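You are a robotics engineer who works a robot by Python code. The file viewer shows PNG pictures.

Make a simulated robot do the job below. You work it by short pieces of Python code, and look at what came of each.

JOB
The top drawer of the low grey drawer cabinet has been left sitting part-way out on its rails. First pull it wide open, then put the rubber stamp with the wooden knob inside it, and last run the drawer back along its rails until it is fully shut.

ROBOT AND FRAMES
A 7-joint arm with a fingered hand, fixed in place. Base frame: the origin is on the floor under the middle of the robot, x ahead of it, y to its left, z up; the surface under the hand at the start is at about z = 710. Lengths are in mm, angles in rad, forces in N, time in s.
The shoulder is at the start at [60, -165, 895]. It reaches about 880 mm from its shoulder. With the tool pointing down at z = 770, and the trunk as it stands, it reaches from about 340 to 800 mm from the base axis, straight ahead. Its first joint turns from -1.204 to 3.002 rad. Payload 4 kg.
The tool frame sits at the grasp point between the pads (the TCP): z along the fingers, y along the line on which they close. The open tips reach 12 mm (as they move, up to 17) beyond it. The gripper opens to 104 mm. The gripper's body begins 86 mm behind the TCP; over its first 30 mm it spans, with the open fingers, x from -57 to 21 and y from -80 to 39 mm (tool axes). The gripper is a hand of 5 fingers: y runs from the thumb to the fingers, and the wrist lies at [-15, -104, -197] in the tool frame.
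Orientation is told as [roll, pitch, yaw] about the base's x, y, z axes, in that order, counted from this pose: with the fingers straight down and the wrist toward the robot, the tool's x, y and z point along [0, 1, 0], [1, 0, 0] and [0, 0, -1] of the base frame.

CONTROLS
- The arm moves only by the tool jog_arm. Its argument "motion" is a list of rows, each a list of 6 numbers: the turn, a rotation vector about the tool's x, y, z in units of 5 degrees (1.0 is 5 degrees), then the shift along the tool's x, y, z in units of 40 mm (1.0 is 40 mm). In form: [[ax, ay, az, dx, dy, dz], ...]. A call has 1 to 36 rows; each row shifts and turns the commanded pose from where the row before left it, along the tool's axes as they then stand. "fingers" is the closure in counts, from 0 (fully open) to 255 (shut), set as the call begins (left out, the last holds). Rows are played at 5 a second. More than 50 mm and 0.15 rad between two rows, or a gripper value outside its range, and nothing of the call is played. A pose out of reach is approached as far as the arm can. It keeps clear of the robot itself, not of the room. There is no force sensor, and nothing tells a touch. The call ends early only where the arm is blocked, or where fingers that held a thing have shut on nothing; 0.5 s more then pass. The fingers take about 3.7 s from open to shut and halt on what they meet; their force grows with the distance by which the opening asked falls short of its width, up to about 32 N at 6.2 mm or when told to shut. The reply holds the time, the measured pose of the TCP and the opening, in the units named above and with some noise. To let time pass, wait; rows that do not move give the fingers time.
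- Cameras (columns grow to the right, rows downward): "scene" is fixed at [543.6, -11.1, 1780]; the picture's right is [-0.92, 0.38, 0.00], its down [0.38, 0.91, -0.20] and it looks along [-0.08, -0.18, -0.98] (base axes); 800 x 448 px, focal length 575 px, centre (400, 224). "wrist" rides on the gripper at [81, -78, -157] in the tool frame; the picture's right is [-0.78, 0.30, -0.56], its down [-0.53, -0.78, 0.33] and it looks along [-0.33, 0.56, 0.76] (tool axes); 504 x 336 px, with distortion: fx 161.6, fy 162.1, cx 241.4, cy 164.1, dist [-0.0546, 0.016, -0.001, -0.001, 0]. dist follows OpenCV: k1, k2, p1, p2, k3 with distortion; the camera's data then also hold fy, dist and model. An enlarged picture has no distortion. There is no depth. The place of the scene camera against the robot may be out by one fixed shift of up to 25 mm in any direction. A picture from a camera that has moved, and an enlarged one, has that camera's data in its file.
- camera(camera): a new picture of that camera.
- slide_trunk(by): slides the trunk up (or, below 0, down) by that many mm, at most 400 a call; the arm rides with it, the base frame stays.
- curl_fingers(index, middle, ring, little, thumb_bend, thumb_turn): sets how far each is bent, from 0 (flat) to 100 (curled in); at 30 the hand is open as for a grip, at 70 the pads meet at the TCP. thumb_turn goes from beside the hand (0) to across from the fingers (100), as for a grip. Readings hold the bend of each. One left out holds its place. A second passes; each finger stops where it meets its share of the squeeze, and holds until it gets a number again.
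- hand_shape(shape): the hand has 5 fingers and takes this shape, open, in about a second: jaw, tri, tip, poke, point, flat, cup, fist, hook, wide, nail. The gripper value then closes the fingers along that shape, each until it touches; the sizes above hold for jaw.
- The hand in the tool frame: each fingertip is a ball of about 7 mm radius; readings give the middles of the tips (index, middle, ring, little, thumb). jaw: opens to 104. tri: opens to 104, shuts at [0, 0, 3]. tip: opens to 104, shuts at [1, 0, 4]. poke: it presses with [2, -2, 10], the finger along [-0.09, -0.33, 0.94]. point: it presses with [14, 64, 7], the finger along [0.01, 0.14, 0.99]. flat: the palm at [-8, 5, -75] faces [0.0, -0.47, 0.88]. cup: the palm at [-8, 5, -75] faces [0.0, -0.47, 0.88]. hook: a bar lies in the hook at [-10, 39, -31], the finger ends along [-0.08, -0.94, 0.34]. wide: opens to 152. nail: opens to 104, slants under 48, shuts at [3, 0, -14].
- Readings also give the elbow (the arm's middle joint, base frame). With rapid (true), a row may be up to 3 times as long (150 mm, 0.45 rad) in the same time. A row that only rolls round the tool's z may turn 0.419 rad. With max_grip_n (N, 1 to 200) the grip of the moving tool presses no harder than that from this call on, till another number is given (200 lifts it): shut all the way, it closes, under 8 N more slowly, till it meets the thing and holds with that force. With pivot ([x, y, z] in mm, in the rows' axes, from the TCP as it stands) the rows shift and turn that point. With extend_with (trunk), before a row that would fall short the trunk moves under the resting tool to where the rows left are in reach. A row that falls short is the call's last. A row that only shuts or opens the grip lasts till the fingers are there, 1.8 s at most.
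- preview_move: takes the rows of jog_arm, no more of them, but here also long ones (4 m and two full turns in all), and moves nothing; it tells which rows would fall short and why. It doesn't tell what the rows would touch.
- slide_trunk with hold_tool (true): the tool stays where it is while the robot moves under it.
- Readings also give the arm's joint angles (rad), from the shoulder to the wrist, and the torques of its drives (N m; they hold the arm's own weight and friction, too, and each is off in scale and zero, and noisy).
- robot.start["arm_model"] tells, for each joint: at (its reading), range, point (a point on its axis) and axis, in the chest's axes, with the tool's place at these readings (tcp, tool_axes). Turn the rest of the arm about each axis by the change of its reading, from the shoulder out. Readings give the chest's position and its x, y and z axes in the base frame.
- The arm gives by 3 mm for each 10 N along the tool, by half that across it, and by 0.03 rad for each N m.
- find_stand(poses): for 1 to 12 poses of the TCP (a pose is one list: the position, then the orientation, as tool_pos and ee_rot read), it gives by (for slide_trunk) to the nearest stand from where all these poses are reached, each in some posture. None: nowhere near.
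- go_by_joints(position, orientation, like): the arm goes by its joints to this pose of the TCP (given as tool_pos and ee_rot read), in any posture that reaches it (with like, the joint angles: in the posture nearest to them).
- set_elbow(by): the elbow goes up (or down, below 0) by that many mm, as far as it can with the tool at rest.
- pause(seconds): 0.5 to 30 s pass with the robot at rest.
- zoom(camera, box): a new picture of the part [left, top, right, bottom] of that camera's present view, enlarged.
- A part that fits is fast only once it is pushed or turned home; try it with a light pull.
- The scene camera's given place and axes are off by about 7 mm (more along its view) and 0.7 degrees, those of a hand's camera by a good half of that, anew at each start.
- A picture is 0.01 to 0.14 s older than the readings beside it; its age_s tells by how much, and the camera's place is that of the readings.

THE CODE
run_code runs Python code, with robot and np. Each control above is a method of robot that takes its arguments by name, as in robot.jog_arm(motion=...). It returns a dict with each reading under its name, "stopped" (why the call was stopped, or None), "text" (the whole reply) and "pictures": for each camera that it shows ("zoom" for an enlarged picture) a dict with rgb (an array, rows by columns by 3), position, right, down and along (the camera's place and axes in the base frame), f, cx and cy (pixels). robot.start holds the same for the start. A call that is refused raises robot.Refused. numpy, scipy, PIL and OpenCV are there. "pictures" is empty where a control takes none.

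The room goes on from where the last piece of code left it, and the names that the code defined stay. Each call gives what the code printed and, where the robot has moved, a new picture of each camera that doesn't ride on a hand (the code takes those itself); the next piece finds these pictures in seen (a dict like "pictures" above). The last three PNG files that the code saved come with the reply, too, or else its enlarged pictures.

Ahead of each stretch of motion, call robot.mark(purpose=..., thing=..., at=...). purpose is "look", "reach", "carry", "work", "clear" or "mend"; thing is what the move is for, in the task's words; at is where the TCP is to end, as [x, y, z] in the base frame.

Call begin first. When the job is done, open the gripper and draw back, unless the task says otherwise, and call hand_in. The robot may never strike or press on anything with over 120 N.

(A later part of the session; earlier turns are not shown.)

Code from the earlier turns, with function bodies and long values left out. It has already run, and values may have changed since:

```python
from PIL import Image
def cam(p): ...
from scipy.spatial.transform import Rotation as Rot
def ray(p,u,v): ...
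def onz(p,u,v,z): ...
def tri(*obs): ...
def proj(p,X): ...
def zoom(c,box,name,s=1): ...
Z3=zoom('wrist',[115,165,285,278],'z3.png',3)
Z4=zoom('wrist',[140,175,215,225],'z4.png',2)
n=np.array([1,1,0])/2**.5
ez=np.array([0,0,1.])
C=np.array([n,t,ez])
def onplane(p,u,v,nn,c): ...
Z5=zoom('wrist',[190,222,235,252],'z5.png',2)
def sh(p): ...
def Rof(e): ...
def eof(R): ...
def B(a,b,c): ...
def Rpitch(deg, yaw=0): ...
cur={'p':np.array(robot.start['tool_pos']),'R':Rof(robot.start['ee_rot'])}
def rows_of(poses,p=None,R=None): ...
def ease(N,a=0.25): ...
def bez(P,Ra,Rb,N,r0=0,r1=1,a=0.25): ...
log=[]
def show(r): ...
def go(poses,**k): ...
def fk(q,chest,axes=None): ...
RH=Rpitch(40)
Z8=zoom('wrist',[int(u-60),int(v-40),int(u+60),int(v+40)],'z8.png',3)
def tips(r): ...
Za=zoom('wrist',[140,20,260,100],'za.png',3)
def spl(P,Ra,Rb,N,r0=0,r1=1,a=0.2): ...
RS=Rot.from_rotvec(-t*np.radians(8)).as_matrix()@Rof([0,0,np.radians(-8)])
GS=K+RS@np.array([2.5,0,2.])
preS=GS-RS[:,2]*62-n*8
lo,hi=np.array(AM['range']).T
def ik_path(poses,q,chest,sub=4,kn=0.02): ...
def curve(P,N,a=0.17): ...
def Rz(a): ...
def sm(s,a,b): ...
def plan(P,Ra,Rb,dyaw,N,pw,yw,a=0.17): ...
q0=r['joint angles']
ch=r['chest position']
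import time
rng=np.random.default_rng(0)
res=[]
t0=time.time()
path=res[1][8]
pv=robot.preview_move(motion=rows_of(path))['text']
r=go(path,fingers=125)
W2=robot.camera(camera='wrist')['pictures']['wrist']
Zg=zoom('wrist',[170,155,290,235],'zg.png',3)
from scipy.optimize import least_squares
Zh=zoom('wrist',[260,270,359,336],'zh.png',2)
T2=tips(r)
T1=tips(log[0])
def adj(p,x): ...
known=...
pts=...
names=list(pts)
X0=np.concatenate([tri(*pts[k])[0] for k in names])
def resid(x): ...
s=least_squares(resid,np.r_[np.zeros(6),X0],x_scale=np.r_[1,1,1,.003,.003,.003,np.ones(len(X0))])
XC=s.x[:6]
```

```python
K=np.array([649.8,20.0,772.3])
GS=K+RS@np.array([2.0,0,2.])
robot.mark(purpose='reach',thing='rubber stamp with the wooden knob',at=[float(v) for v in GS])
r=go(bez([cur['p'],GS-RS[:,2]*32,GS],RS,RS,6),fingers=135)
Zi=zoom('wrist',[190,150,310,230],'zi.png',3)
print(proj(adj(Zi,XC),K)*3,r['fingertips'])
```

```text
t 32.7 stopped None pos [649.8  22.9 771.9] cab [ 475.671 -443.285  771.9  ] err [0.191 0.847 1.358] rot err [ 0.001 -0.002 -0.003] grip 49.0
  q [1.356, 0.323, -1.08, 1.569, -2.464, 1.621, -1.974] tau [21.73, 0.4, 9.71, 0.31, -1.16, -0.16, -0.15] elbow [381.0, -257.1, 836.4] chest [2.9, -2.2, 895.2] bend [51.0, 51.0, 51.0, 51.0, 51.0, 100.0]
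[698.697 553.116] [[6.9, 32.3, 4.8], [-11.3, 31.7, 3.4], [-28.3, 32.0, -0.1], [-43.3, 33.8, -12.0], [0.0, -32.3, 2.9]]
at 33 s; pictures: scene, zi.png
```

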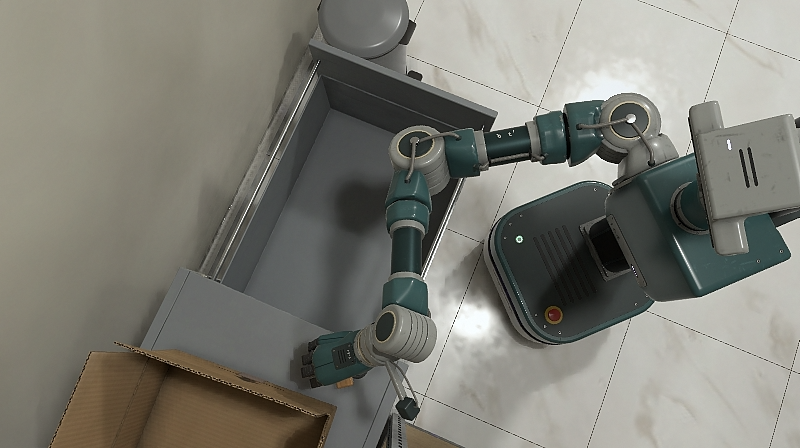

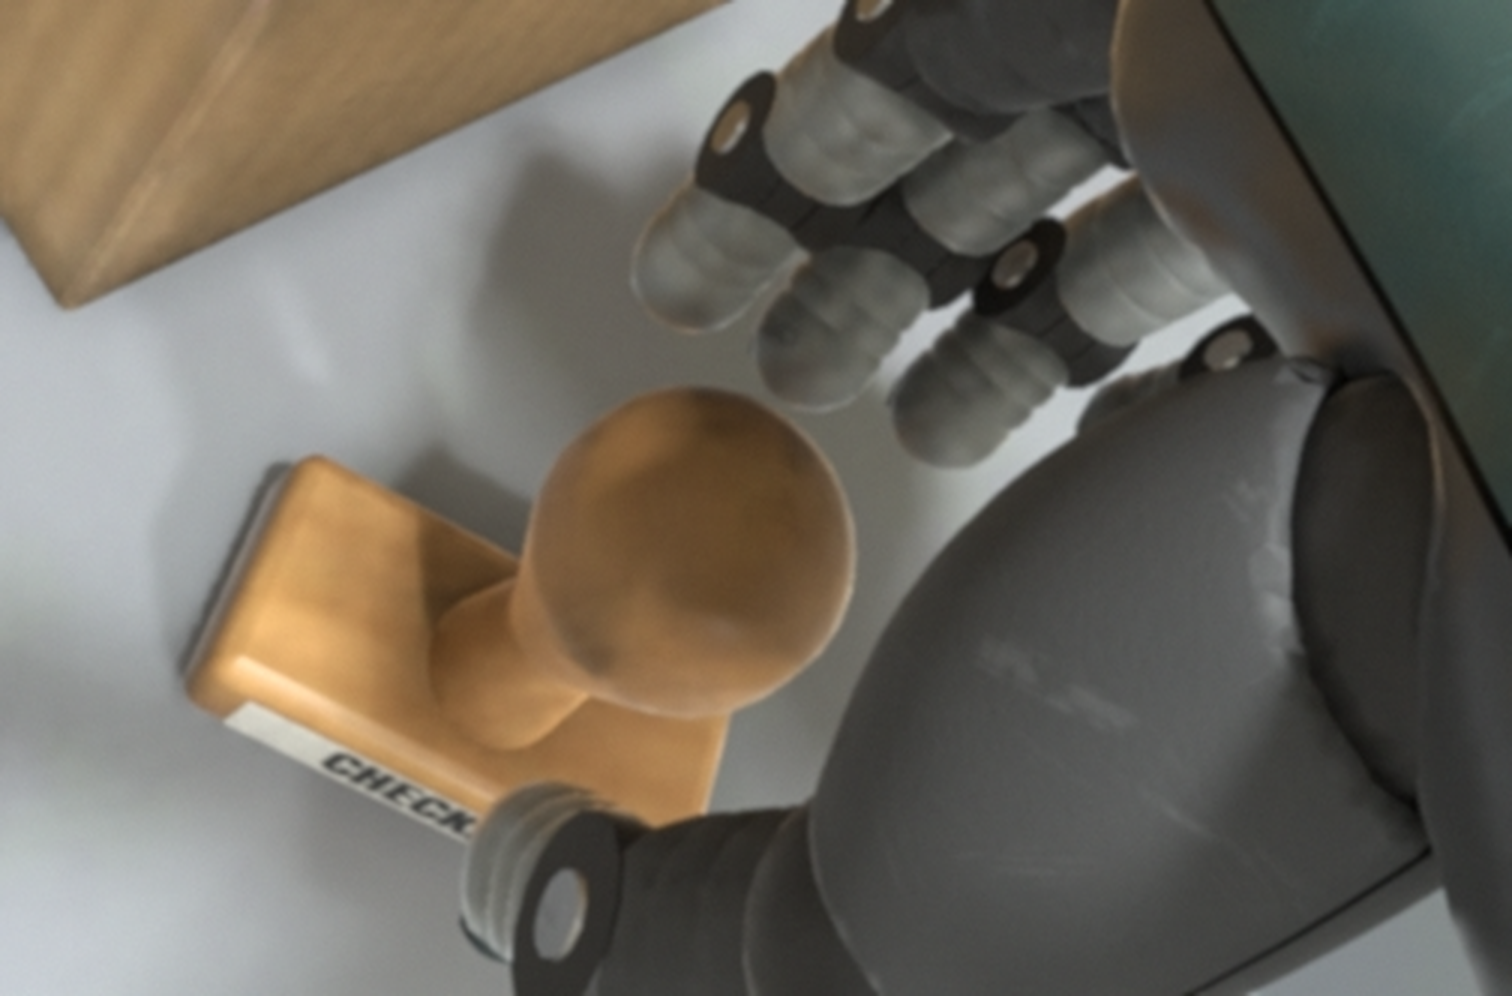

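```python
r=go([(cur['p'],cur['R'])],fingers=255,max_grip_n=12)
print(r['fingertips']);rg=r
Zj=zoom('wrist',[190,150,310,230],'zj.png',3)
q0=r['joint angles'];ch=r['chest position']
ZF=374.;hz=GS[2]-709
for nn,tt,yaw in [(230,-560,0),(230,-560,25),(250,-560,53),(290,-540,20)]:
    PL=B(nn,tt,ZF+hz);RP=Rz(yaw)@RS
    pa=plan([GS,GS+ez*25-n*8,B(400,-470,812),B(nn+35,tt+30,740),B(nn,tt,600),PL],RS,RP,yaw,20,(0,1),(0.1,0.8))
    o=ik_path(pa,q0,ch)
    print(nn,tt,yaw,robot.preview_move(motion=rows_of(pa))['text'].split('\n')[0][:160])
    for k in (8,12,15,19): print('   ',C@pa[k][0],o[k][0],'elbow',C@o[k][1],'wrist',C@(pa[k][0]+pa[k][1]@np.array([-15,-104,-197])))
```

```text
t 34.4 stopped None pos [649.8  22.7 772. ] cab [ 475.529 -443.427  772.   ] err [0.049 0.706 1.458] rot err [ 0.001 -0.002 -0.003] grip 23.9
  q [1.356, 0.323, -1.08, 1.571, -2.464, 1.621, -1.974] tau [21.37, 0.03, 9.74, 0.26, -1.07, -0.13, -0.14] elbow [381.0, -257.1, 836.4] chest [2.9, -2.2, 895.2] bend [61.0, 61.0, 66.0, 66.0, 60.0, 100.0]
[[6.3, 18.7, 3.4], [-11.1, 19.1, 4.4], [-28.0, 12.7, 0.6], [-43.7, 15.5, -12.5], [0.7, -19.7, 3.5]]
230 -560 0 every row is in reach
    [ 272.83  -525.676  750.799] [ 1.308  1.009 -1.119  2.026 -2.205  1.41  -2.015] elbow [-135.728 -492.023  852.446] wrist [ 171.571 -451.645  935.504]
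    [ 232.066 -557.012  625.984] [ 1.072  1.151 -1.238  1.996 -2.401  1.07  -1.981] elbow [-189.667 -472.787  826.269] wrist [ 130.806 -482.981  810.689]
    [ 227.974 -563.043  523.637] [ 0.903  1.09  -1.311  1.855 -2.62   0.879 -1.88 ] elbow [-182.568 -465.591  791.283] wrist [ 126.714 -489.012  708.342]
    [ 230.    -560.     435.542] [ 0.762  0.979 -1.331  1.673 -2.811  0.748 -1.781] elbow [-163.514 -454.469  749.456] wrist [ 128.74  -485.969  620.247]
230 -560 25 every row is in reach
    [ 272.83  -525.676  750.799] [ 1.277  1.052 -1.081  1.99  -2.079  1.267 -2.271] elbow [-151.035 -488.638  850.9  ] wrist [ 158.276 -474.574  935.504]
    [ 232.066 -557.012  625.984] [ 1.045  1.197 -1.189  1.894 -2.054  0.826 -2.565] elbow [-204.672 -467.782  830.526] wrist [ 110.603 -525.693  810.689]
    [ 227.974 -563.043  523.637] [ 0.905  1.131 -1.281  1.731 -2.114  0.584 -2.661] elbow [-193.891 -464.072  799.537] wrist [ 104.914 -538.742  708.342]
    [ 230.    -560.     435.542] [ 0.802  1.017 -1.343  1.551 -2.232  0.417 -2.627] elbow [-170.509 -458.393  762.473] wrist [ 106.941 -535.699  620.247]
250 -560 53 would fall short: row 12, 13, 14, 15 (row 12: joint 7 at its end (1 is at the shoulder); short by 11.0 mm and 0.052 rad; another posture of the arm reaches the 
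    [ 287.507 -528.348  743.992] [ 1.251  1.032 -1.059  1.882 -1.92   1.151 -2.595] elbow [-145.304 -489.037  844.755] wrist [ 164.155 -505.583  928.696]
    [ 251.727 -557.888  620.737] [ 1.024  1.094 -1.107  1.664 -1.567  0.859 -3.347] elbow [-175.364 -474.591  813.296] wrist [ 128.144 -579.365  805.442]
    [ 247.793 -562.745  521.178] [ 0.868  0.994 -1.111  1.458 -1.434  0.773 -3.723] elbow [-157.166 -466.443  772.235] wrist [ 127.729 -599.061  705.883]
    [ 250.    -560.     435.542] [ 0.737  0.87  -1.08   1.273 -1.404  0.692 -3.908] elbow [-134.944 -450.968  729.184] wrist [ 129.937 -596.317  620.247]
290 -540 20 every row is in reach
    [ 318.805 -514.358  726.349] [ 1.28   0.911 -1.152  1.926 -2.206  1.287 -2.154] elbow [-104.176 -494.315  838.963] wrist [ 206.516 -458.454  911.053]
    [ 290.783 -539.125  608.434] [ 1.086  1.017 -1.258  1.844 -2.259  0.908 -2.322] elbow [-148.163 -481.116  809.78 ] wrist [ 172.04  -498.699  793.138]
    [ 287.405 -542.906  515.458] [ 0.957  0.968 -1.33   1.699 -2.363  0.693 -2.349] elbow [-142.463 -472.505  778.7  ] wrist [ 166.932 -507.973  700.162]
    [ 290.    -540.     435.542] [ 0.847  0.871 -1.363  1.53  -2.497  0.55  -2.298] elbow [-123.814 -460.582  743.273] wrist [ 169.527 -505.067  620.247]
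at 34 s; pictures: scene, zj.png
```

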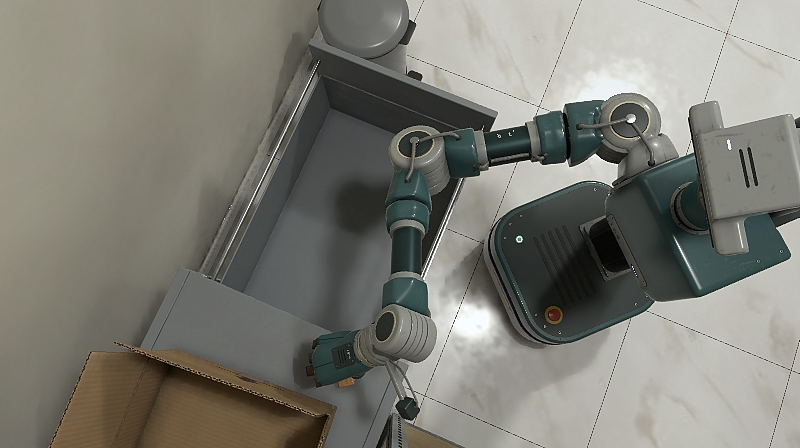

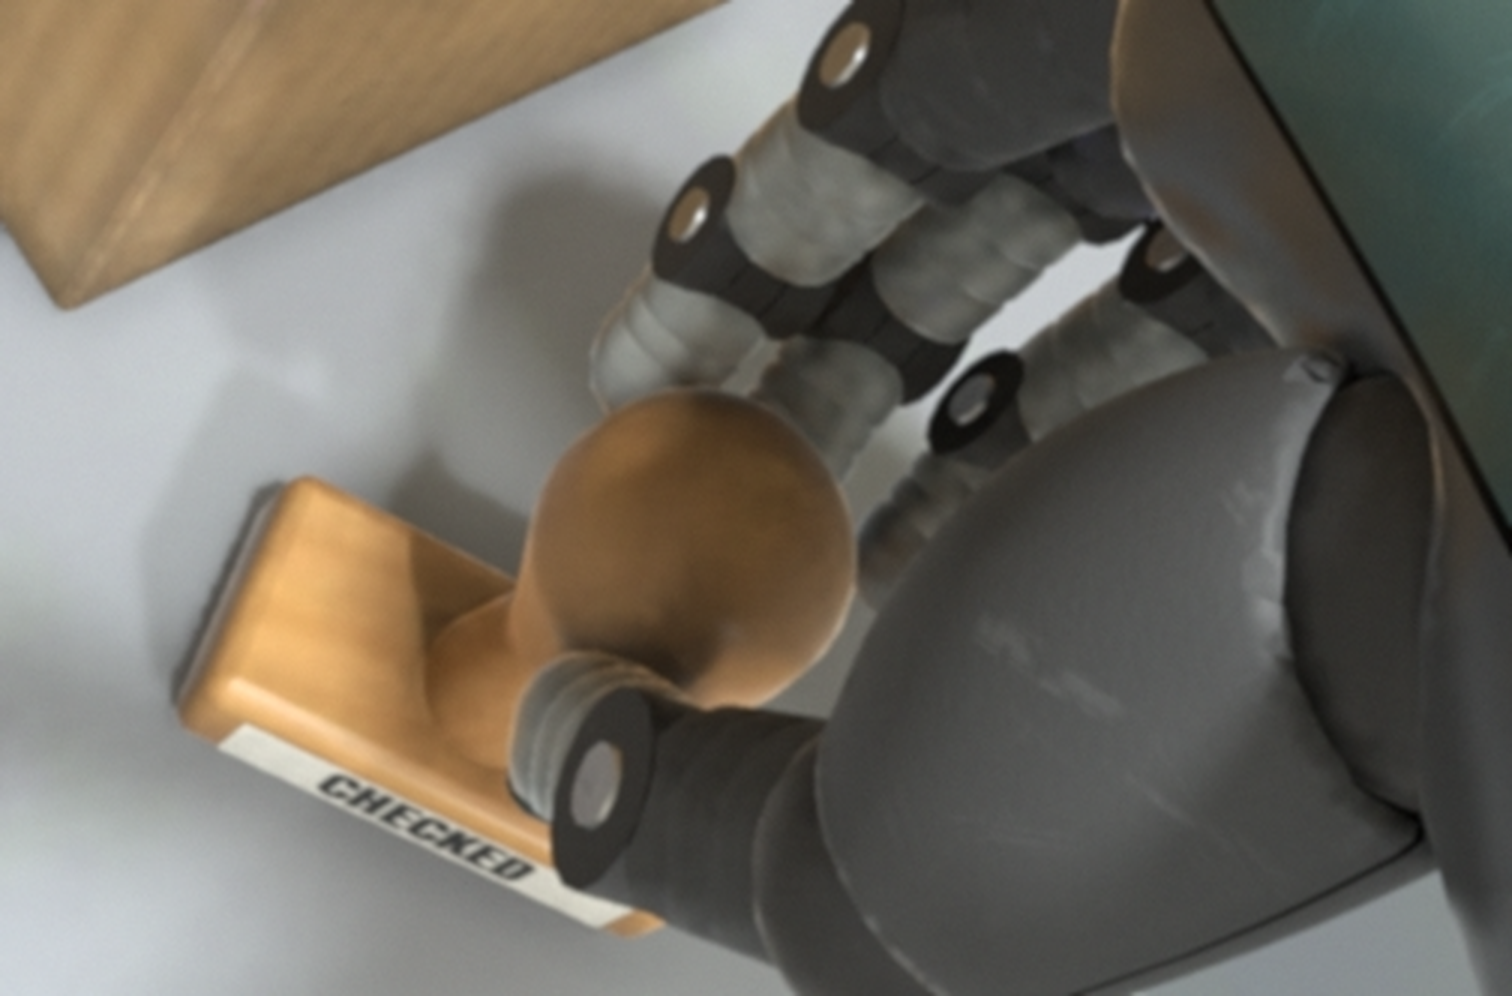

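```python
def clear(q,chest):
    a,A,P,ax=fk(q,chest);el,wr=C@P[3],C@P[5];shd=C@P[1]
    seg=np.vstack([el+(wr-el)*np.linspace(0,1,20)[:,None],shd+(el-shd)*np.linspace(0,1,10)[:,None]])
    def box(l,h): return round(float(np.linalg.norm(np.maximum(0,np.maximum(np.array(l)-seg,seg-np.array(h))),axis=1).min()))
    return box([-116,-782,360],[-98,-360,686]),box([-100,-385,360],[420,-368,662])
yaw=15;RP=Rz(yaw)@RS
OV=B(315,-505,785);PL=B(225,-565,ZF+hz)
pa1=plan([GS,GS+ez*18-n*5,B(430,-460,803),OV],RS,Rz(7)@RS,7,10,(0,1),(0.15,1),0.3)
o1=ik_path(pa1,q0,ch)
for (p,R),(q,el) in zip(pa1,o1): print(C@p,q,C@el,clear(q,ch))
for up in (150,200):
    o2=ik_path([(OV-ez*up*k/8,pa1[-1][1]) for k in range(1,9)],o1[-1][0],ch);ch2=np.array(ch)+ez*up
    pa2=plan([OV,B(255,-545,680),B(227,-564,540),PL],pa1[-1][1],RP,8,14,(0,1),(0,0.7))
    o3=ik_path(pa2,o2[-1][0],ch2);print(up)
    for k in (0,5,9,13): print('   ',C@pa2[k][0],o3[k][0],'elbow',C@o3[k][1],clear(o3[k][0],ch2),'cam',C@(pa2[k][0]+pa2[k][1]@np.array([81,-78,-157])))
```

```text
[ 474.144 -443.814  777.922] [ 1.381  0.33  -1.1    1.555 -2.434  1.607 -1.973] [  87.823 -454.319  842.235] (216, 190)
[ 468.5   -444.662  791.382] [ 1.416  0.347 -1.11   1.567 -2.397  1.617 -1.967] [  83.959 -458.234  853.719] (220, 200)
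[ 450.273 -451.525  800.94 ] [ 1.436  0.406 -1.112  1.62  -2.351  1.621 -1.97 ] [  66.777 -467.63   860.914] (218, 207)
[ 426.637 -461.406  803.081] [ 1.439  0.487 -1.112  1.687 -2.307  1.607 -1.984] [  41.444 -478.282  863.189] (212, 210)
[ 402.837 -471.176  802.458] [ 1.436  0.57  -1.112  1.751 -2.264  1.582 -2.005] [  14.356 -486.968  864.062] (206, 211)
[ 379.054 -480.636  799.782] [ 1.428  0.655 -1.111  1.81  -2.224  1.549 -2.032] [ -13.828 -493.355  864.047] (197, 212)
[ 355.412 -489.774  795.314] [ 1.417  0.74  -1.109  1.864 -2.188  1.51  -2.063] [ -42.577 -497.279  863.46 ] (186, 212)
[ 335.261 -497.406  790.435] [ 1.406  0.813 -1.11   1.906 -2.158  1.473 -2.089] [ -67.449 -498.7    863.229] (180, 212)
[ 321.814 -502.45   786.855] [ 1.4    0.862 -1.115  1.931 -2.139  1.445 -2.104] [ -84.234 -498.705  863.916] (178, 212)
[ 315. -505.  785.] [ 1.402  0.888 -1.124  1.943 -2.128  1.428 -2.11 ] [ -92.998 -498.468  865.301] (179, 213)
150
    [ 309.627 -508.572  776.972] [ 1.175  0.94  -1.334  1.941 -2.418  1.118 -1.974] elbow [-118.507 -488.076  966.124] (280, 306) cam [ 291.519 -398.934  934.914]
    [ 245.59  -551.349  652.787] [ 0.966  1.063 -1.425  1.775 -2.534  0.688 -2.069] elbow [-170.493 -470.327  943.521] (219, 210) cam [ 218.419 -443.599  810.729]
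    [ 226.411 -564.385  529.993] [ 0.77   0.935 -1.434  1.447 -2.68   0.389 -2.077] elbow [-151.132 -453.46   890.651] (140, 144) cam [ 193.542 -458.234  687.935]
    [ 225.    -565.     435.542] [ 0.628  0.734 -1.362  1.088 -2.769  0.198 -2.103] elbow [-112.809 -423.067  832.526] (95, 105) cam [ 192.131 -458.849  593.484]
200
    [ 309.627 -508.572  776.972] [ 1.085  0.919 -1.364  1.89  -2.525  1.037 -1.935] elbow [-117.449 -482.487  995.251] (306, 306) cam [ 291.519 -398.934  934.914]
    [ 245.59  -551.349  652.787] [ 0.885  1.002 -1.439  1.668 -2.642  0.605 -2.011] elbow [-159.02  -465.273  970.594] (233, 210) cam [ 218.419 -443.599  810.729]
    [ 226.411 -564.385  529.993] [ 0.701  0.837 -1.42   1.275 -2.763  0.294 -2.04 ] elbow [-131.811 -441.055  911.868] (154, 144) cam [ 193.542 -458.234  687.935]
    [ 225.    -565.     435.542] [ 0.606  0.588 -1.381  0.807 -2.773  0.047 -2.117] elbow [ -75.977 -402.012  855.741] (122, 102) cam [ 192.131 -458.849  593.484]
at 34 s; pictures: none, as the robot has not moved
```

```python
PL=B(235,-570,ZF+hz)
robot.mark(purpose='carry',thing='rubber stamp into the top drawer',at=[float(v) for v in PL])
r=go(pa1)
print(r['fingertips'])
Zk=zoom('wrist',[190,150,310,230],'zk.png',3)
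if r['stopped'] is None and r['grip_width']>18:
    r=robot.slide_trunk(by=150,hold_tool=True);log.append(r);show(r)
W3=robot.camera(camera='wrist')['pictures']['wrist']
Image.fromarray(W3['rgb']).resize((1512,1008),Image.LANCZOS).save('w3.png')
```

```text
t 37.0 stopped None pos [ 578.4 -134.5  785.2] cab [ 313.885 -504.096  785.2  ] err [-1.115  0.904  0.2  ] rot err [ 0.003 -0.003 -0.004] grip 23.0
  q [1.225, 0.813, -0.88, 1.958, -2.217, 1.564, -2.182] tau [17.25, 2.47, 10.19, -0.71, -0.89, -0.26, -0.2] elbow [292.2, -400.1, 824.4] chest [1.8, -3.7, 894.8] bend [61.0, 61.0, 66.0, 66.0, 60.0, 100.0]
[[5.7, 17.9, 4.5], [-11.1, 19.1, 4.4], [-27.8, 11.9, 0.2], [-43.7, 15.5, -12.5], [-0.4, -20.1, 3.3]]
t 39.9 stopped None pos [ 579.4 -134.2  784.5] cab [ 314.804 -504.591  784.5  ] err [-0.196  0.409 -0.5  ] rot err [ 0.001 -0.003 -0.004] grip 22.9
  q [0.922, 0.85, -0.981, 1.958, -2.484, 1.281, -2.115] tau [17.07, 4.04, 10.44, 0.98, -0.8, -0.12, -0.16] elbow [258.1, -407.6, 907.6] chest [2.4, -2.6, 1043.9] bend [61.0, 61.0, 66.0, 66.0, 60.0, 100.0]
at 40 s; pictures: scene, zk.png, w3.png
```

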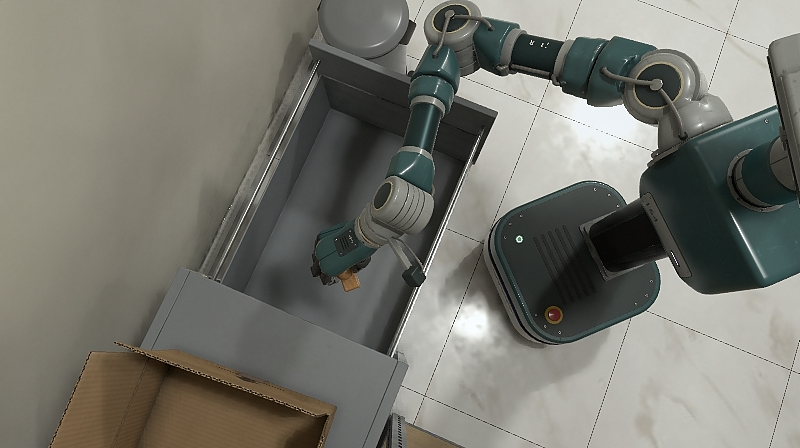

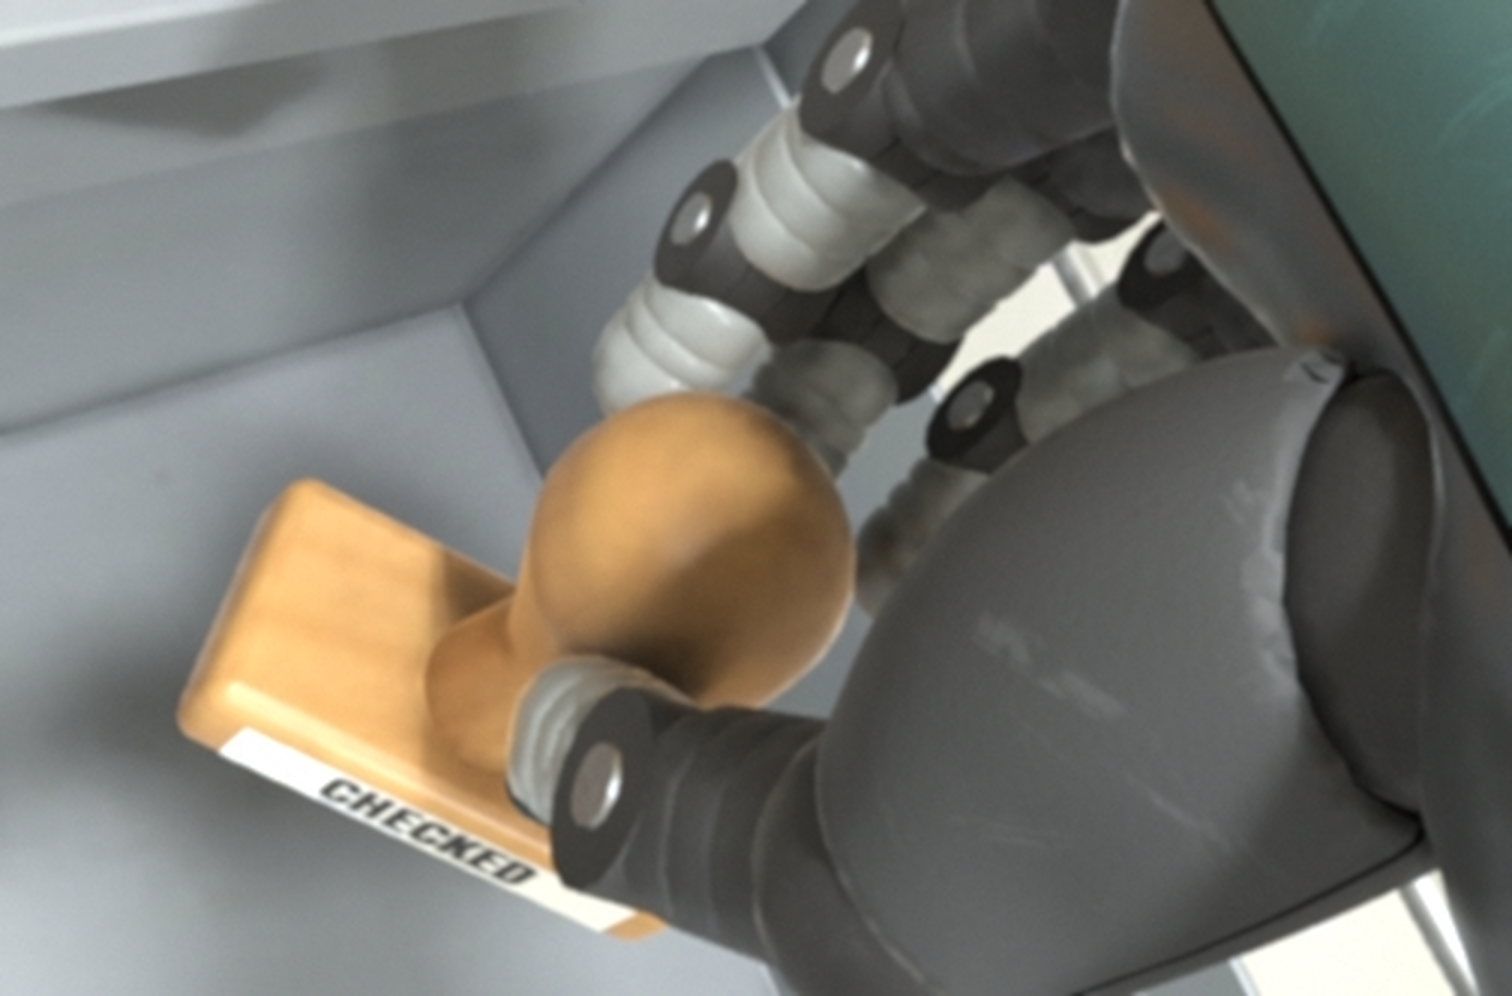

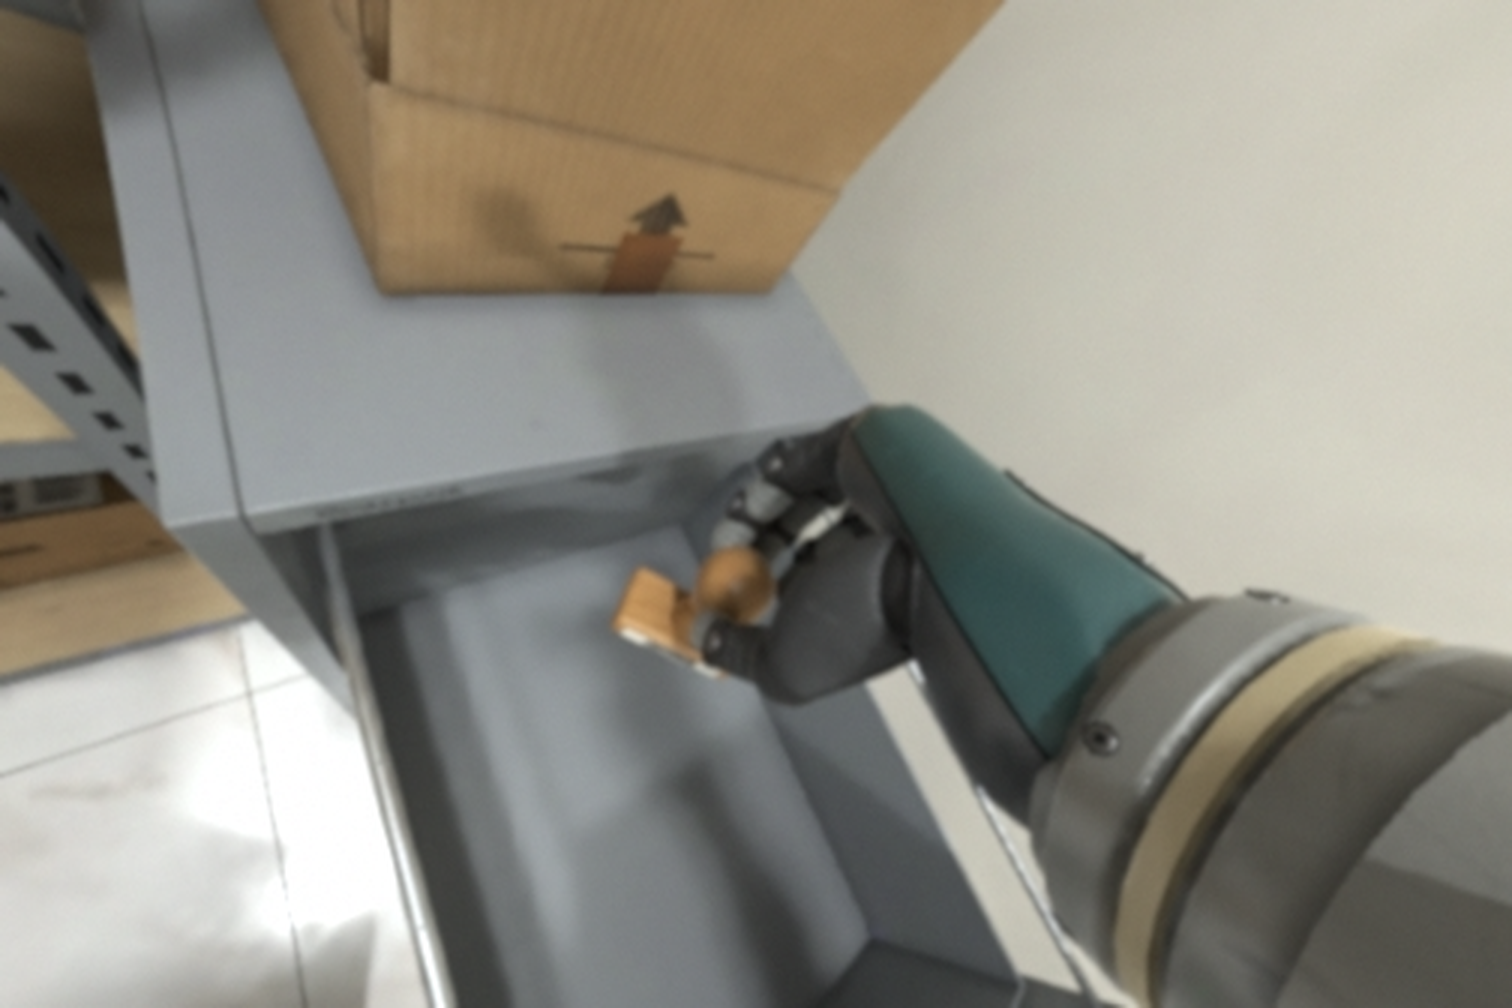

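```python
q0=r['joint angles'];ch=r['chest position']
for z in (385,375,365): print(C@onz(adj(Zk,XC),462/3,303/3,z),C@onz(adj(W3,XC),870/3-.33,939/3-.33,z),C@onz(adj(Zh,XC),514/2,425/2,z))
def swivel(q,chest):
    P=fk(q,chest)[2];s,e,w=P[1],P[3],P[5];a=(w-s)/np.linalg.norm(w-s);up=ez-a*a[2];up/=np.linalg.norm(up);out=np.cross(a,up);v=e-s
    return round(float(np.degrees(np.arctan2(v@up,v@out))),1)
print([swivel(x['joint angles'],x['chest position']) for x in log])
# stamp tilt in the hand: base moved ~2.5 mm toward the thumb -> undo it
RP=Rz(22)@RS@Rot.from_euler('x',-2.5,degrees=True).as_matrix()
PL=B(255,-570,ZF+hz);MID=PL+ez*55
pa2=plan([cur['p'],B(275,-548,680),B(257,-568,560),MID],cur['R'],RP,15,13,(0,0.8),(0,0.8),0.25)
o=ik_path(pa2+[(PL,RP)],q0,ch)
for (p,R),(q,el) in zip(pa2+[(PL,RP)],o): print(C@p,q,C@el,clear(q,ch),swivel(q,ch))
print(robot.preview_move(motion=rows_of(pa2+[(PL,RP)]))['text'])
# clearance against swivel at MID and PL
for P_ in (MID,PL):
    q=ik_path([(P_,RP)],o[-1][0],ch)[0][0]
    for k in range(7):
        print(round(P_[2]),swivel(q,ch),clear(q,ch),end=' | ')
        for j in range(6):
            a,A,pt,ax=fk(q,ch);J=np.vstack([np.cross(ax,a-pt).T/300,ax.T]);v=np.linalg.svd(J)[2][-1]
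            if fk(q+v*1e-3,ch)[2][3][2]>pt[3][2]: v=-v
            q=ik_path([(P_,RP)],q+v*0.06,ch,sub=1,kn=0)[0][0]
    print()
```

```text
[ 461.824 -754.938  385.   ] [ -85.127 -752.265  385.   ] [ -80.909 -752.571  385.   ]
[ 464.729 -761.375  375.   ] [ -91.976 -758.687  375.   ] [ -89.79  -759.527  375.   ]
[ 467.634 -767.812  365.   ] [ -98.826 -765.109  365.   ] [ -98.671 -766.484  365.   ]
[29.9, 30.0, 29.7, 43.1, 44.9, 46.5, 48.2, 50.2, 52.1, 54.3, 56.2, 58.4, 60.9, 63.5, 66.3, 69.5, 72.7, 76.4, 78.8, 78.6, -27.2, -25.7, -25.7, -26.0, -21.5]
[ 311.828 -508.392  777.781] [ 0.921  0.863 -0.997  1.936 -2.473  1.241 -2.131] [-114.086 -470.854  911.019] (225, 264) -20.4
[ 305.737 -514.908  763.807] [ 0.903  0.889 -1.015  1.922 -2.476  1.181 -2.143] [-123.686 -469.572  911.171] (225, 264) -18.8
[ 296.919 -524.352  742.904] [ 0.871  0.922 -1.035  1.895 -2.479  1.091 -2.171] [-136.381 -467.027  910.49 ] (225, 263) -16.7
[ 286.622 -535.415  716.335] [ 0.833  0.953 -1.058  1.85  -2.479  0.975 -2.215] [-149.188 -463.569  909.054] (222, 256) -14.1
[ 277.528 -545.247  688.862] [ 0.799  0.973 -1.085  1.795 -2.474  0.857 -2.268] [-158.018 -460.236  906.727] (213, 236) -11.5
[ 270.128 -553.343  660.339] [ 0.77   0.978 -1.115  1.729 -2.464  0.743 -2.326] [-162.412 -457.178  902.833] (201, 217) -9.1
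[ 264.489 -559.601  630.961] [ 0.747  0.97  -1.149  1.653 -2.449  0.633 -2.386] [-162.514 -454.426  897.223] (186, 199) -6.9
[ 260.407 -564.183  601.019] [ 0.73   0.949 -1.187  1.568 -2.429  0.531 -2.446] [-158.742 -451.876  890.091] (170, 184) -4.8
[ 257.676 -567.251  570.73 ] [ 0.719  0.918 -1.228  1.476 -2.407  0.436 -2.5  ] [-151.5   -449.263  881.614] (155, 170) -2.8
[ 256.096 -568.972  540.253] [ 0.706  0.876 -1.264  1.381 -2.397  0.355 -2.531] [-141.428 -445.535  870.928] (140, 157) -1.3
[ 255.421 -569.639  515.698] [ 0.695  0.835 -1.288  1.299 -2.398  0.297 -2.542] [-131.639 -441.49   861.094] (129, 146) -0.3
[ 255.13  -569.893  499.123] [ 0.691  0.805 -1.311  1.239 -2.394  0.256 -2.549] [-123.907 -438.786  854.827] (123, 139) 0.5
[ 255.    -570.     490.542] [ 0.693  0.789 -1.328  1.206 -2.392  0.232 -2.548] [-119.404 -437.574  851.956] (121, 136) 1.2
[ 255.    -570.     435.542] [ 0.718  0.667 -1.478  0.96  -2.301  0.062 -2.579] [ -82.054 -428.246  834.505] (114, 114) 7.8
every row is in reach
fingertips at the last pose, as now bent (base frame): [[599.0, -212.0, 435.0], [604.0, -228.0, 433.0], [601.0, -247.0, 434.0], [606.0, -262.0, 445.0], [564.0, -227.0, 430.0]]
491 1.1 (121, 136) | 491 -7.7 (108, 127) | 491 -18.7 (93, 113) | 491 -31.4 (77, 92) | 491 -45.6 (62, 69) | 491 -60.9 (61, 50) | 491 -76.8 (87, 39) | 
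436 7.8 (114, 114) | 436 3.7 (109, 110) | 436 -4.7 (98, 102) | 436 -17.2 (85, 87) | 436 -31.3 (72, 67) | 436 -46.3 (63, 47) | 436 -62.1 (70, 31) |
at 40 s; pictures: scene
```

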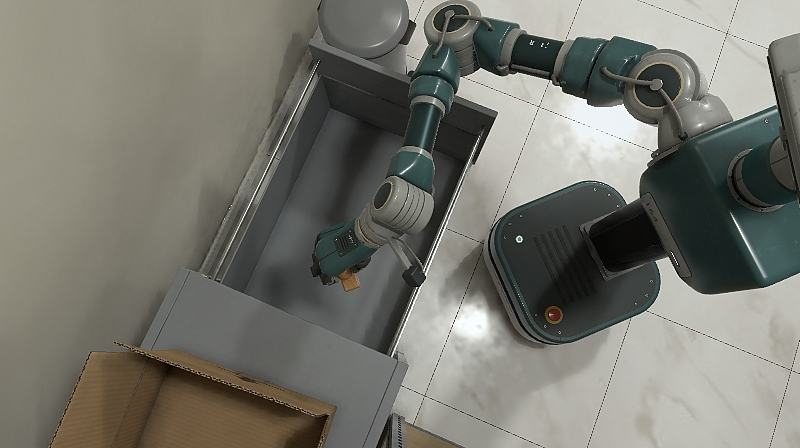

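```python
robot.mark(purpose='carry',thing='rubber stamp into the top drawer',at=[float(v) for v in PL])
r=go(pa2)
print(swivel(r['joint angles'],r['chest position']),clear(r['joint angles'],r['chest position']))
W4=robot.camera(camera='wrist')['pictures']['wrist']
Image.fromarray(W4['rgb']).resize((1512,1008),Image.LANCZOS).save('w4.png')
u,v=proj(adj(W4,XC),B(465,-762,374));print(u,v)
Zl=zoom('wrist',[int(u-60),int(v-25),int(u+90),int(v+75)],'zl.png',3)
Zm=zoom('scene',[280,60,520,330],'zm.png',2)
```

```text
t 42.8 stopped None pos [ 583.3 -223.4  490.4] cab [ 254.488 -570.423  490.4  ] err [-0.512 -0.423 -0.142] rot err [0.001 0.002 0.005] grip 23.0
  q [0.639, 0.785, -1.234, 1.222, -2.351, 0.265, -2.648] tau [15.31, 6.19, 8.71, 1.01, -0.18, -0.37, -0.14] elbow [217.5, -391.1, 845.7] chest [2.4, -3.0, 1043.8] bend [62.0, 62.0, 66.0, 66.0, 60.0, 100.0]
-2.7 (115, 132)
260.7973087473437 136.7989774188244
at 43 s; pictures: scene, w4.png, zl.png, zm.png
```

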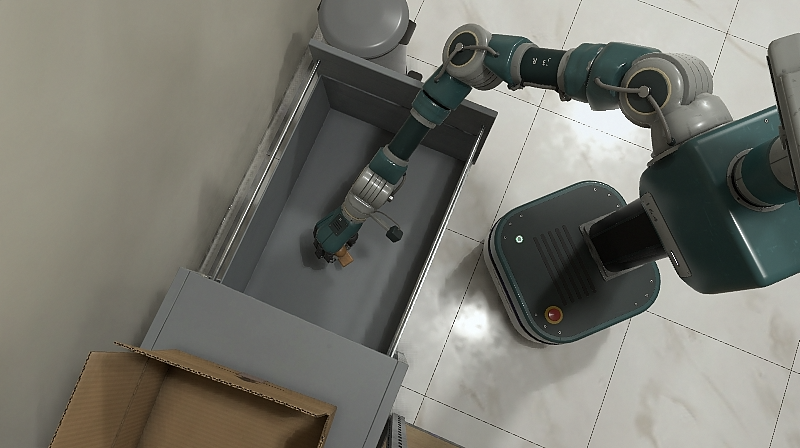

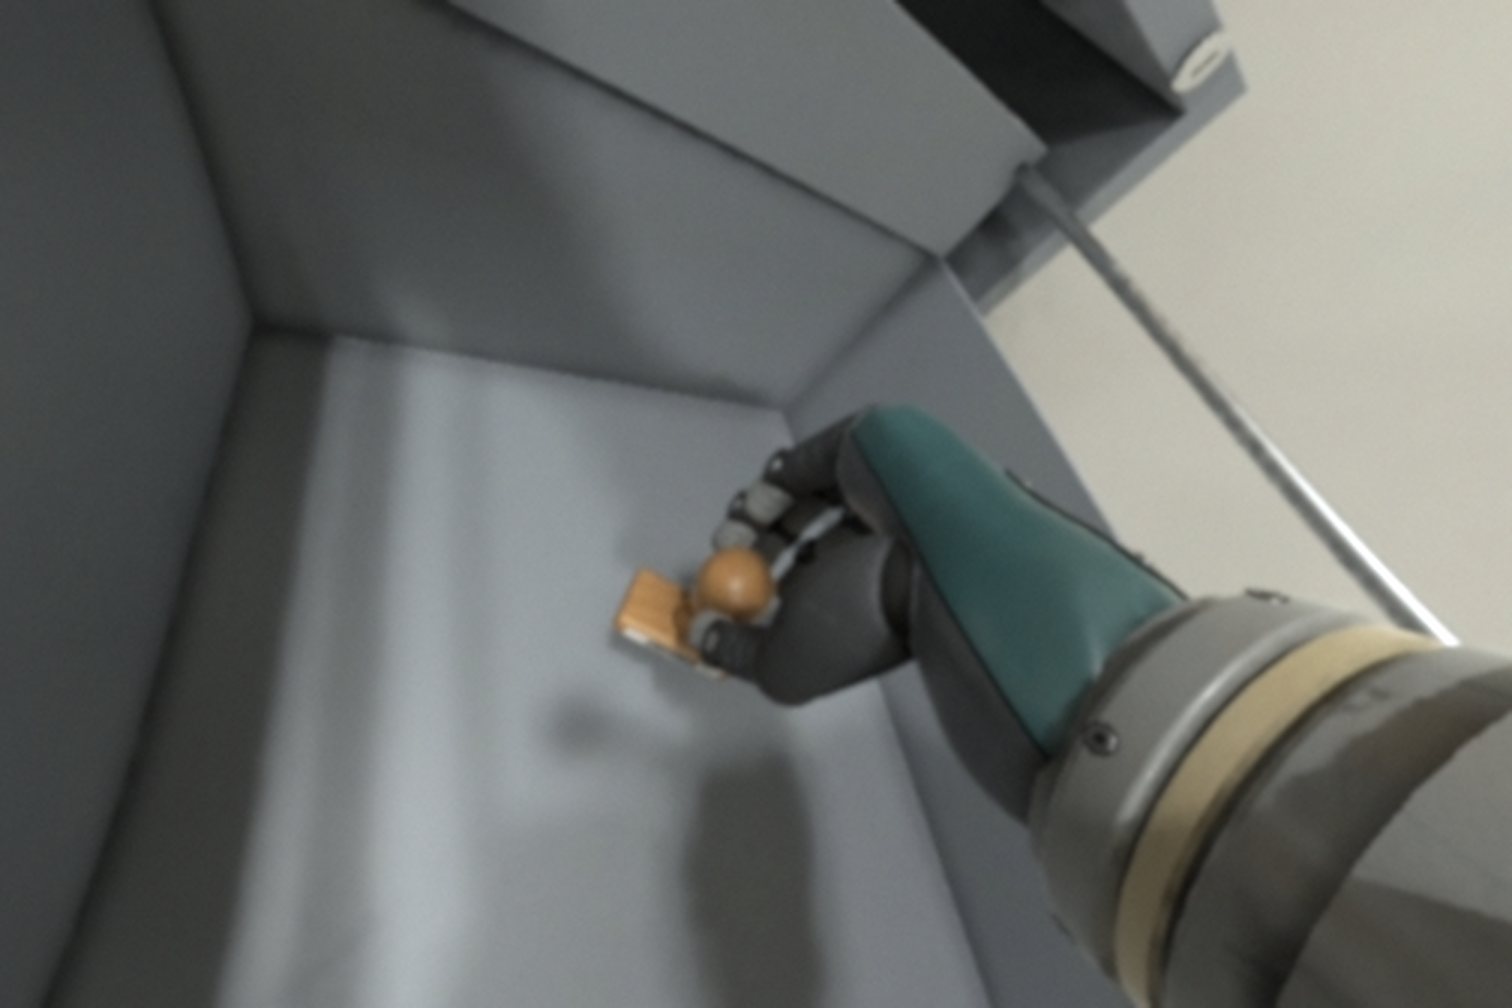

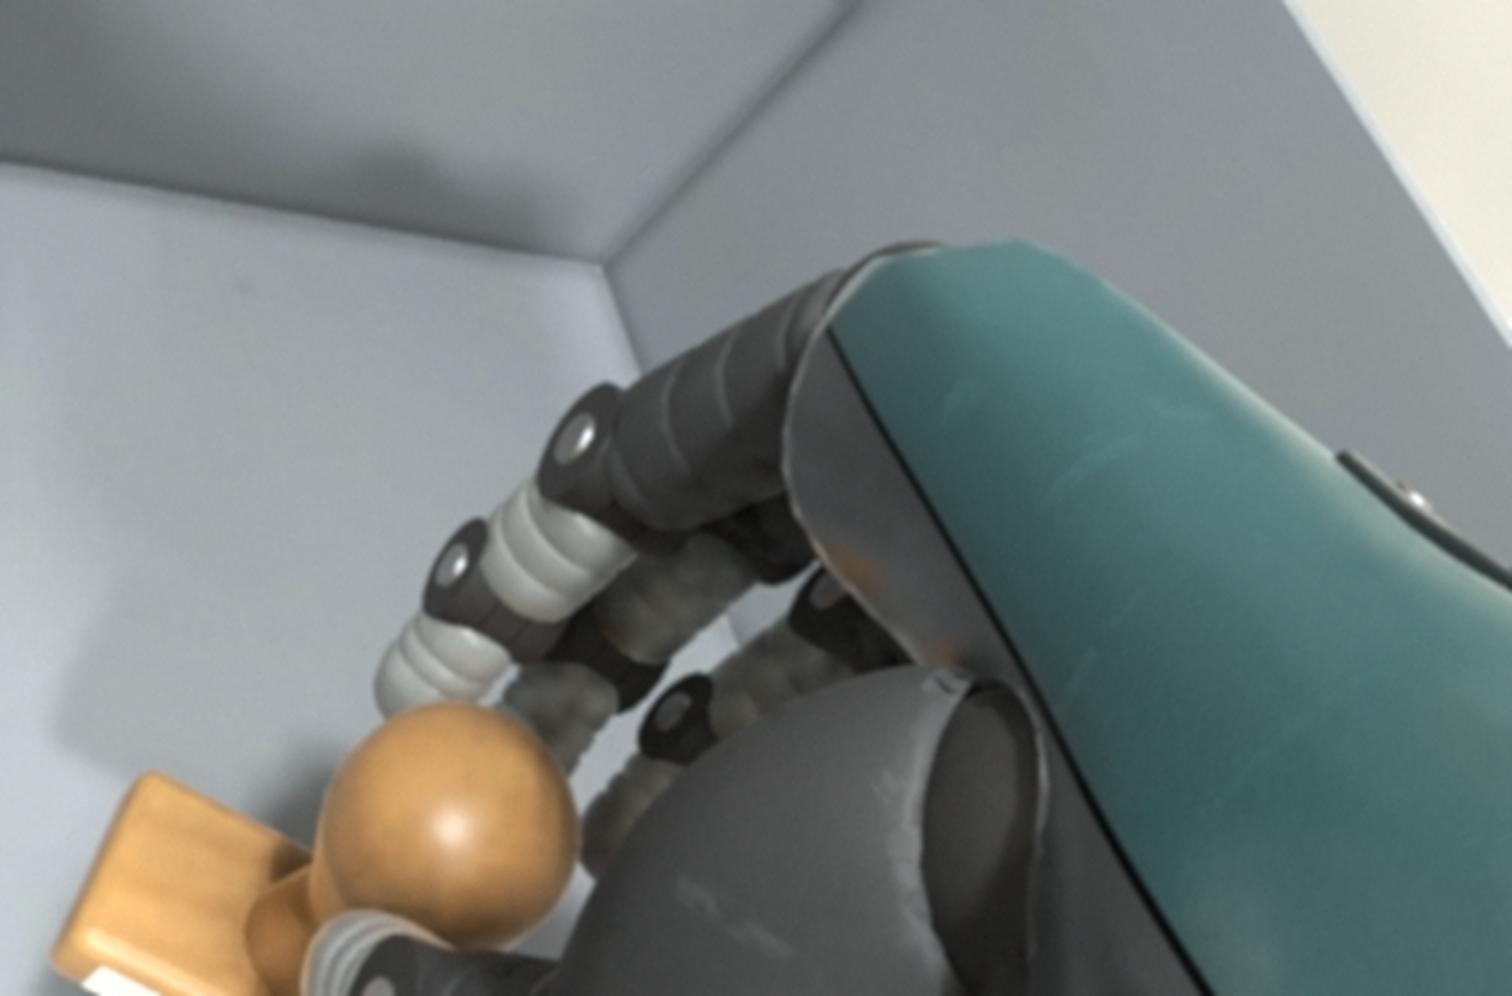

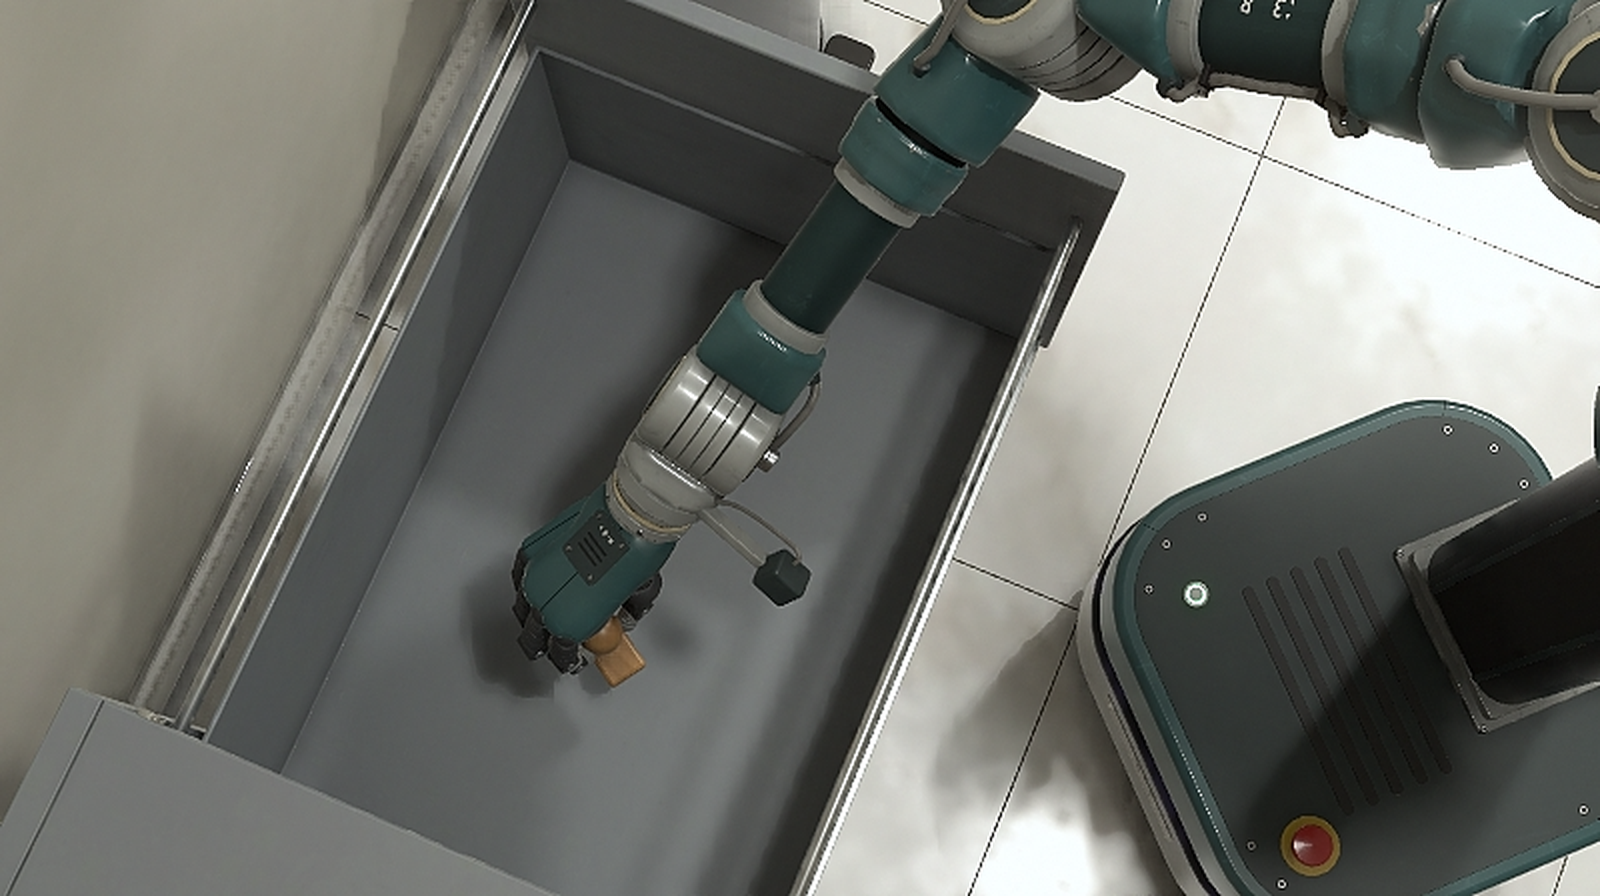

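```python
for x in (XC,np.zeros(6)):
    for a,b in [((462,303),(606,264)),((163,476),(243,288))]:
        X,e=tri((adj(Zk,x),a[0]/3,a[1]/3),(adj(Zl,x),b[0]/3,b[1]/3));print(C@X,e)
    X,e=tri((adj(W3,x),165/3-.33,526/3-.33),(adj(Za,x),288/3,168/3),(adj(Z3,x),148/3,655/3));print('top',C@X,e)
print(hz,rg['tool_pos'])
```

```text
[ 465.    -762.669  373.541] [0.4, 0.4]
[ 439.222 -638.29   369.551] [0.1, 0.1]
top [ 420.892 -336.523  708.839] [0.2, 0.2, 0.3]
[ 460.325 -766.669  374.929] [0.8, 0.8]
[ 434.698 -642.443  371.044] [0.9, 0.9]
top [ 418.543 -342.121  706.941] [0.9, 1.7, 0.8]
61.54176102345707 [649.8, 22.7, 772.0]
at 43 s; pictures: none, as the robot has not moved
```

```python
PL=B(255,-570,433.0)
robot.mark(purpose='carry',thing='rubber stamp into the top drawer',at=[float(v) for v in PL])
r=go([(PL+ez*h,RP) for h in (48,32,18,9,4,0)])
print(r['fingertips'],clear(r['joint angles'],r['chest position']))
Zn=zoom('wrist',[190,150,310,230],'zn.png',3)
```

```text
t 45.1 stopped None pos [ 583.1 -222.   434.2] cab [ 255.336 -569.292  434.2  ] err [0.336 0.708 1.2  ] rot err [0.001 0.002 0.003] grip 22.9
  q [0.702, 0.663, -1.45, 0.956, -2.22, 0.065, -2.683] tau [16.12, 5.1, 6.84, -0.17, 0.0, -0.41, -0.14] elbow [243.2, -357.6, 832.8] chest [2.4, -2.2, 1045.5] bend [62.0, 62.0, 66.0, 66.0, 60.0, 100.0]
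[[5.7, 17.9, 4.5], [-11.1, 18.3, 3.8], [-27.8, 11.9, 0.2], [-43.7, 15.5, -12.5], [-0.7, -20.0, 3.3]] (113, 112)
at 45 s; pictures: scene, zn.png
```

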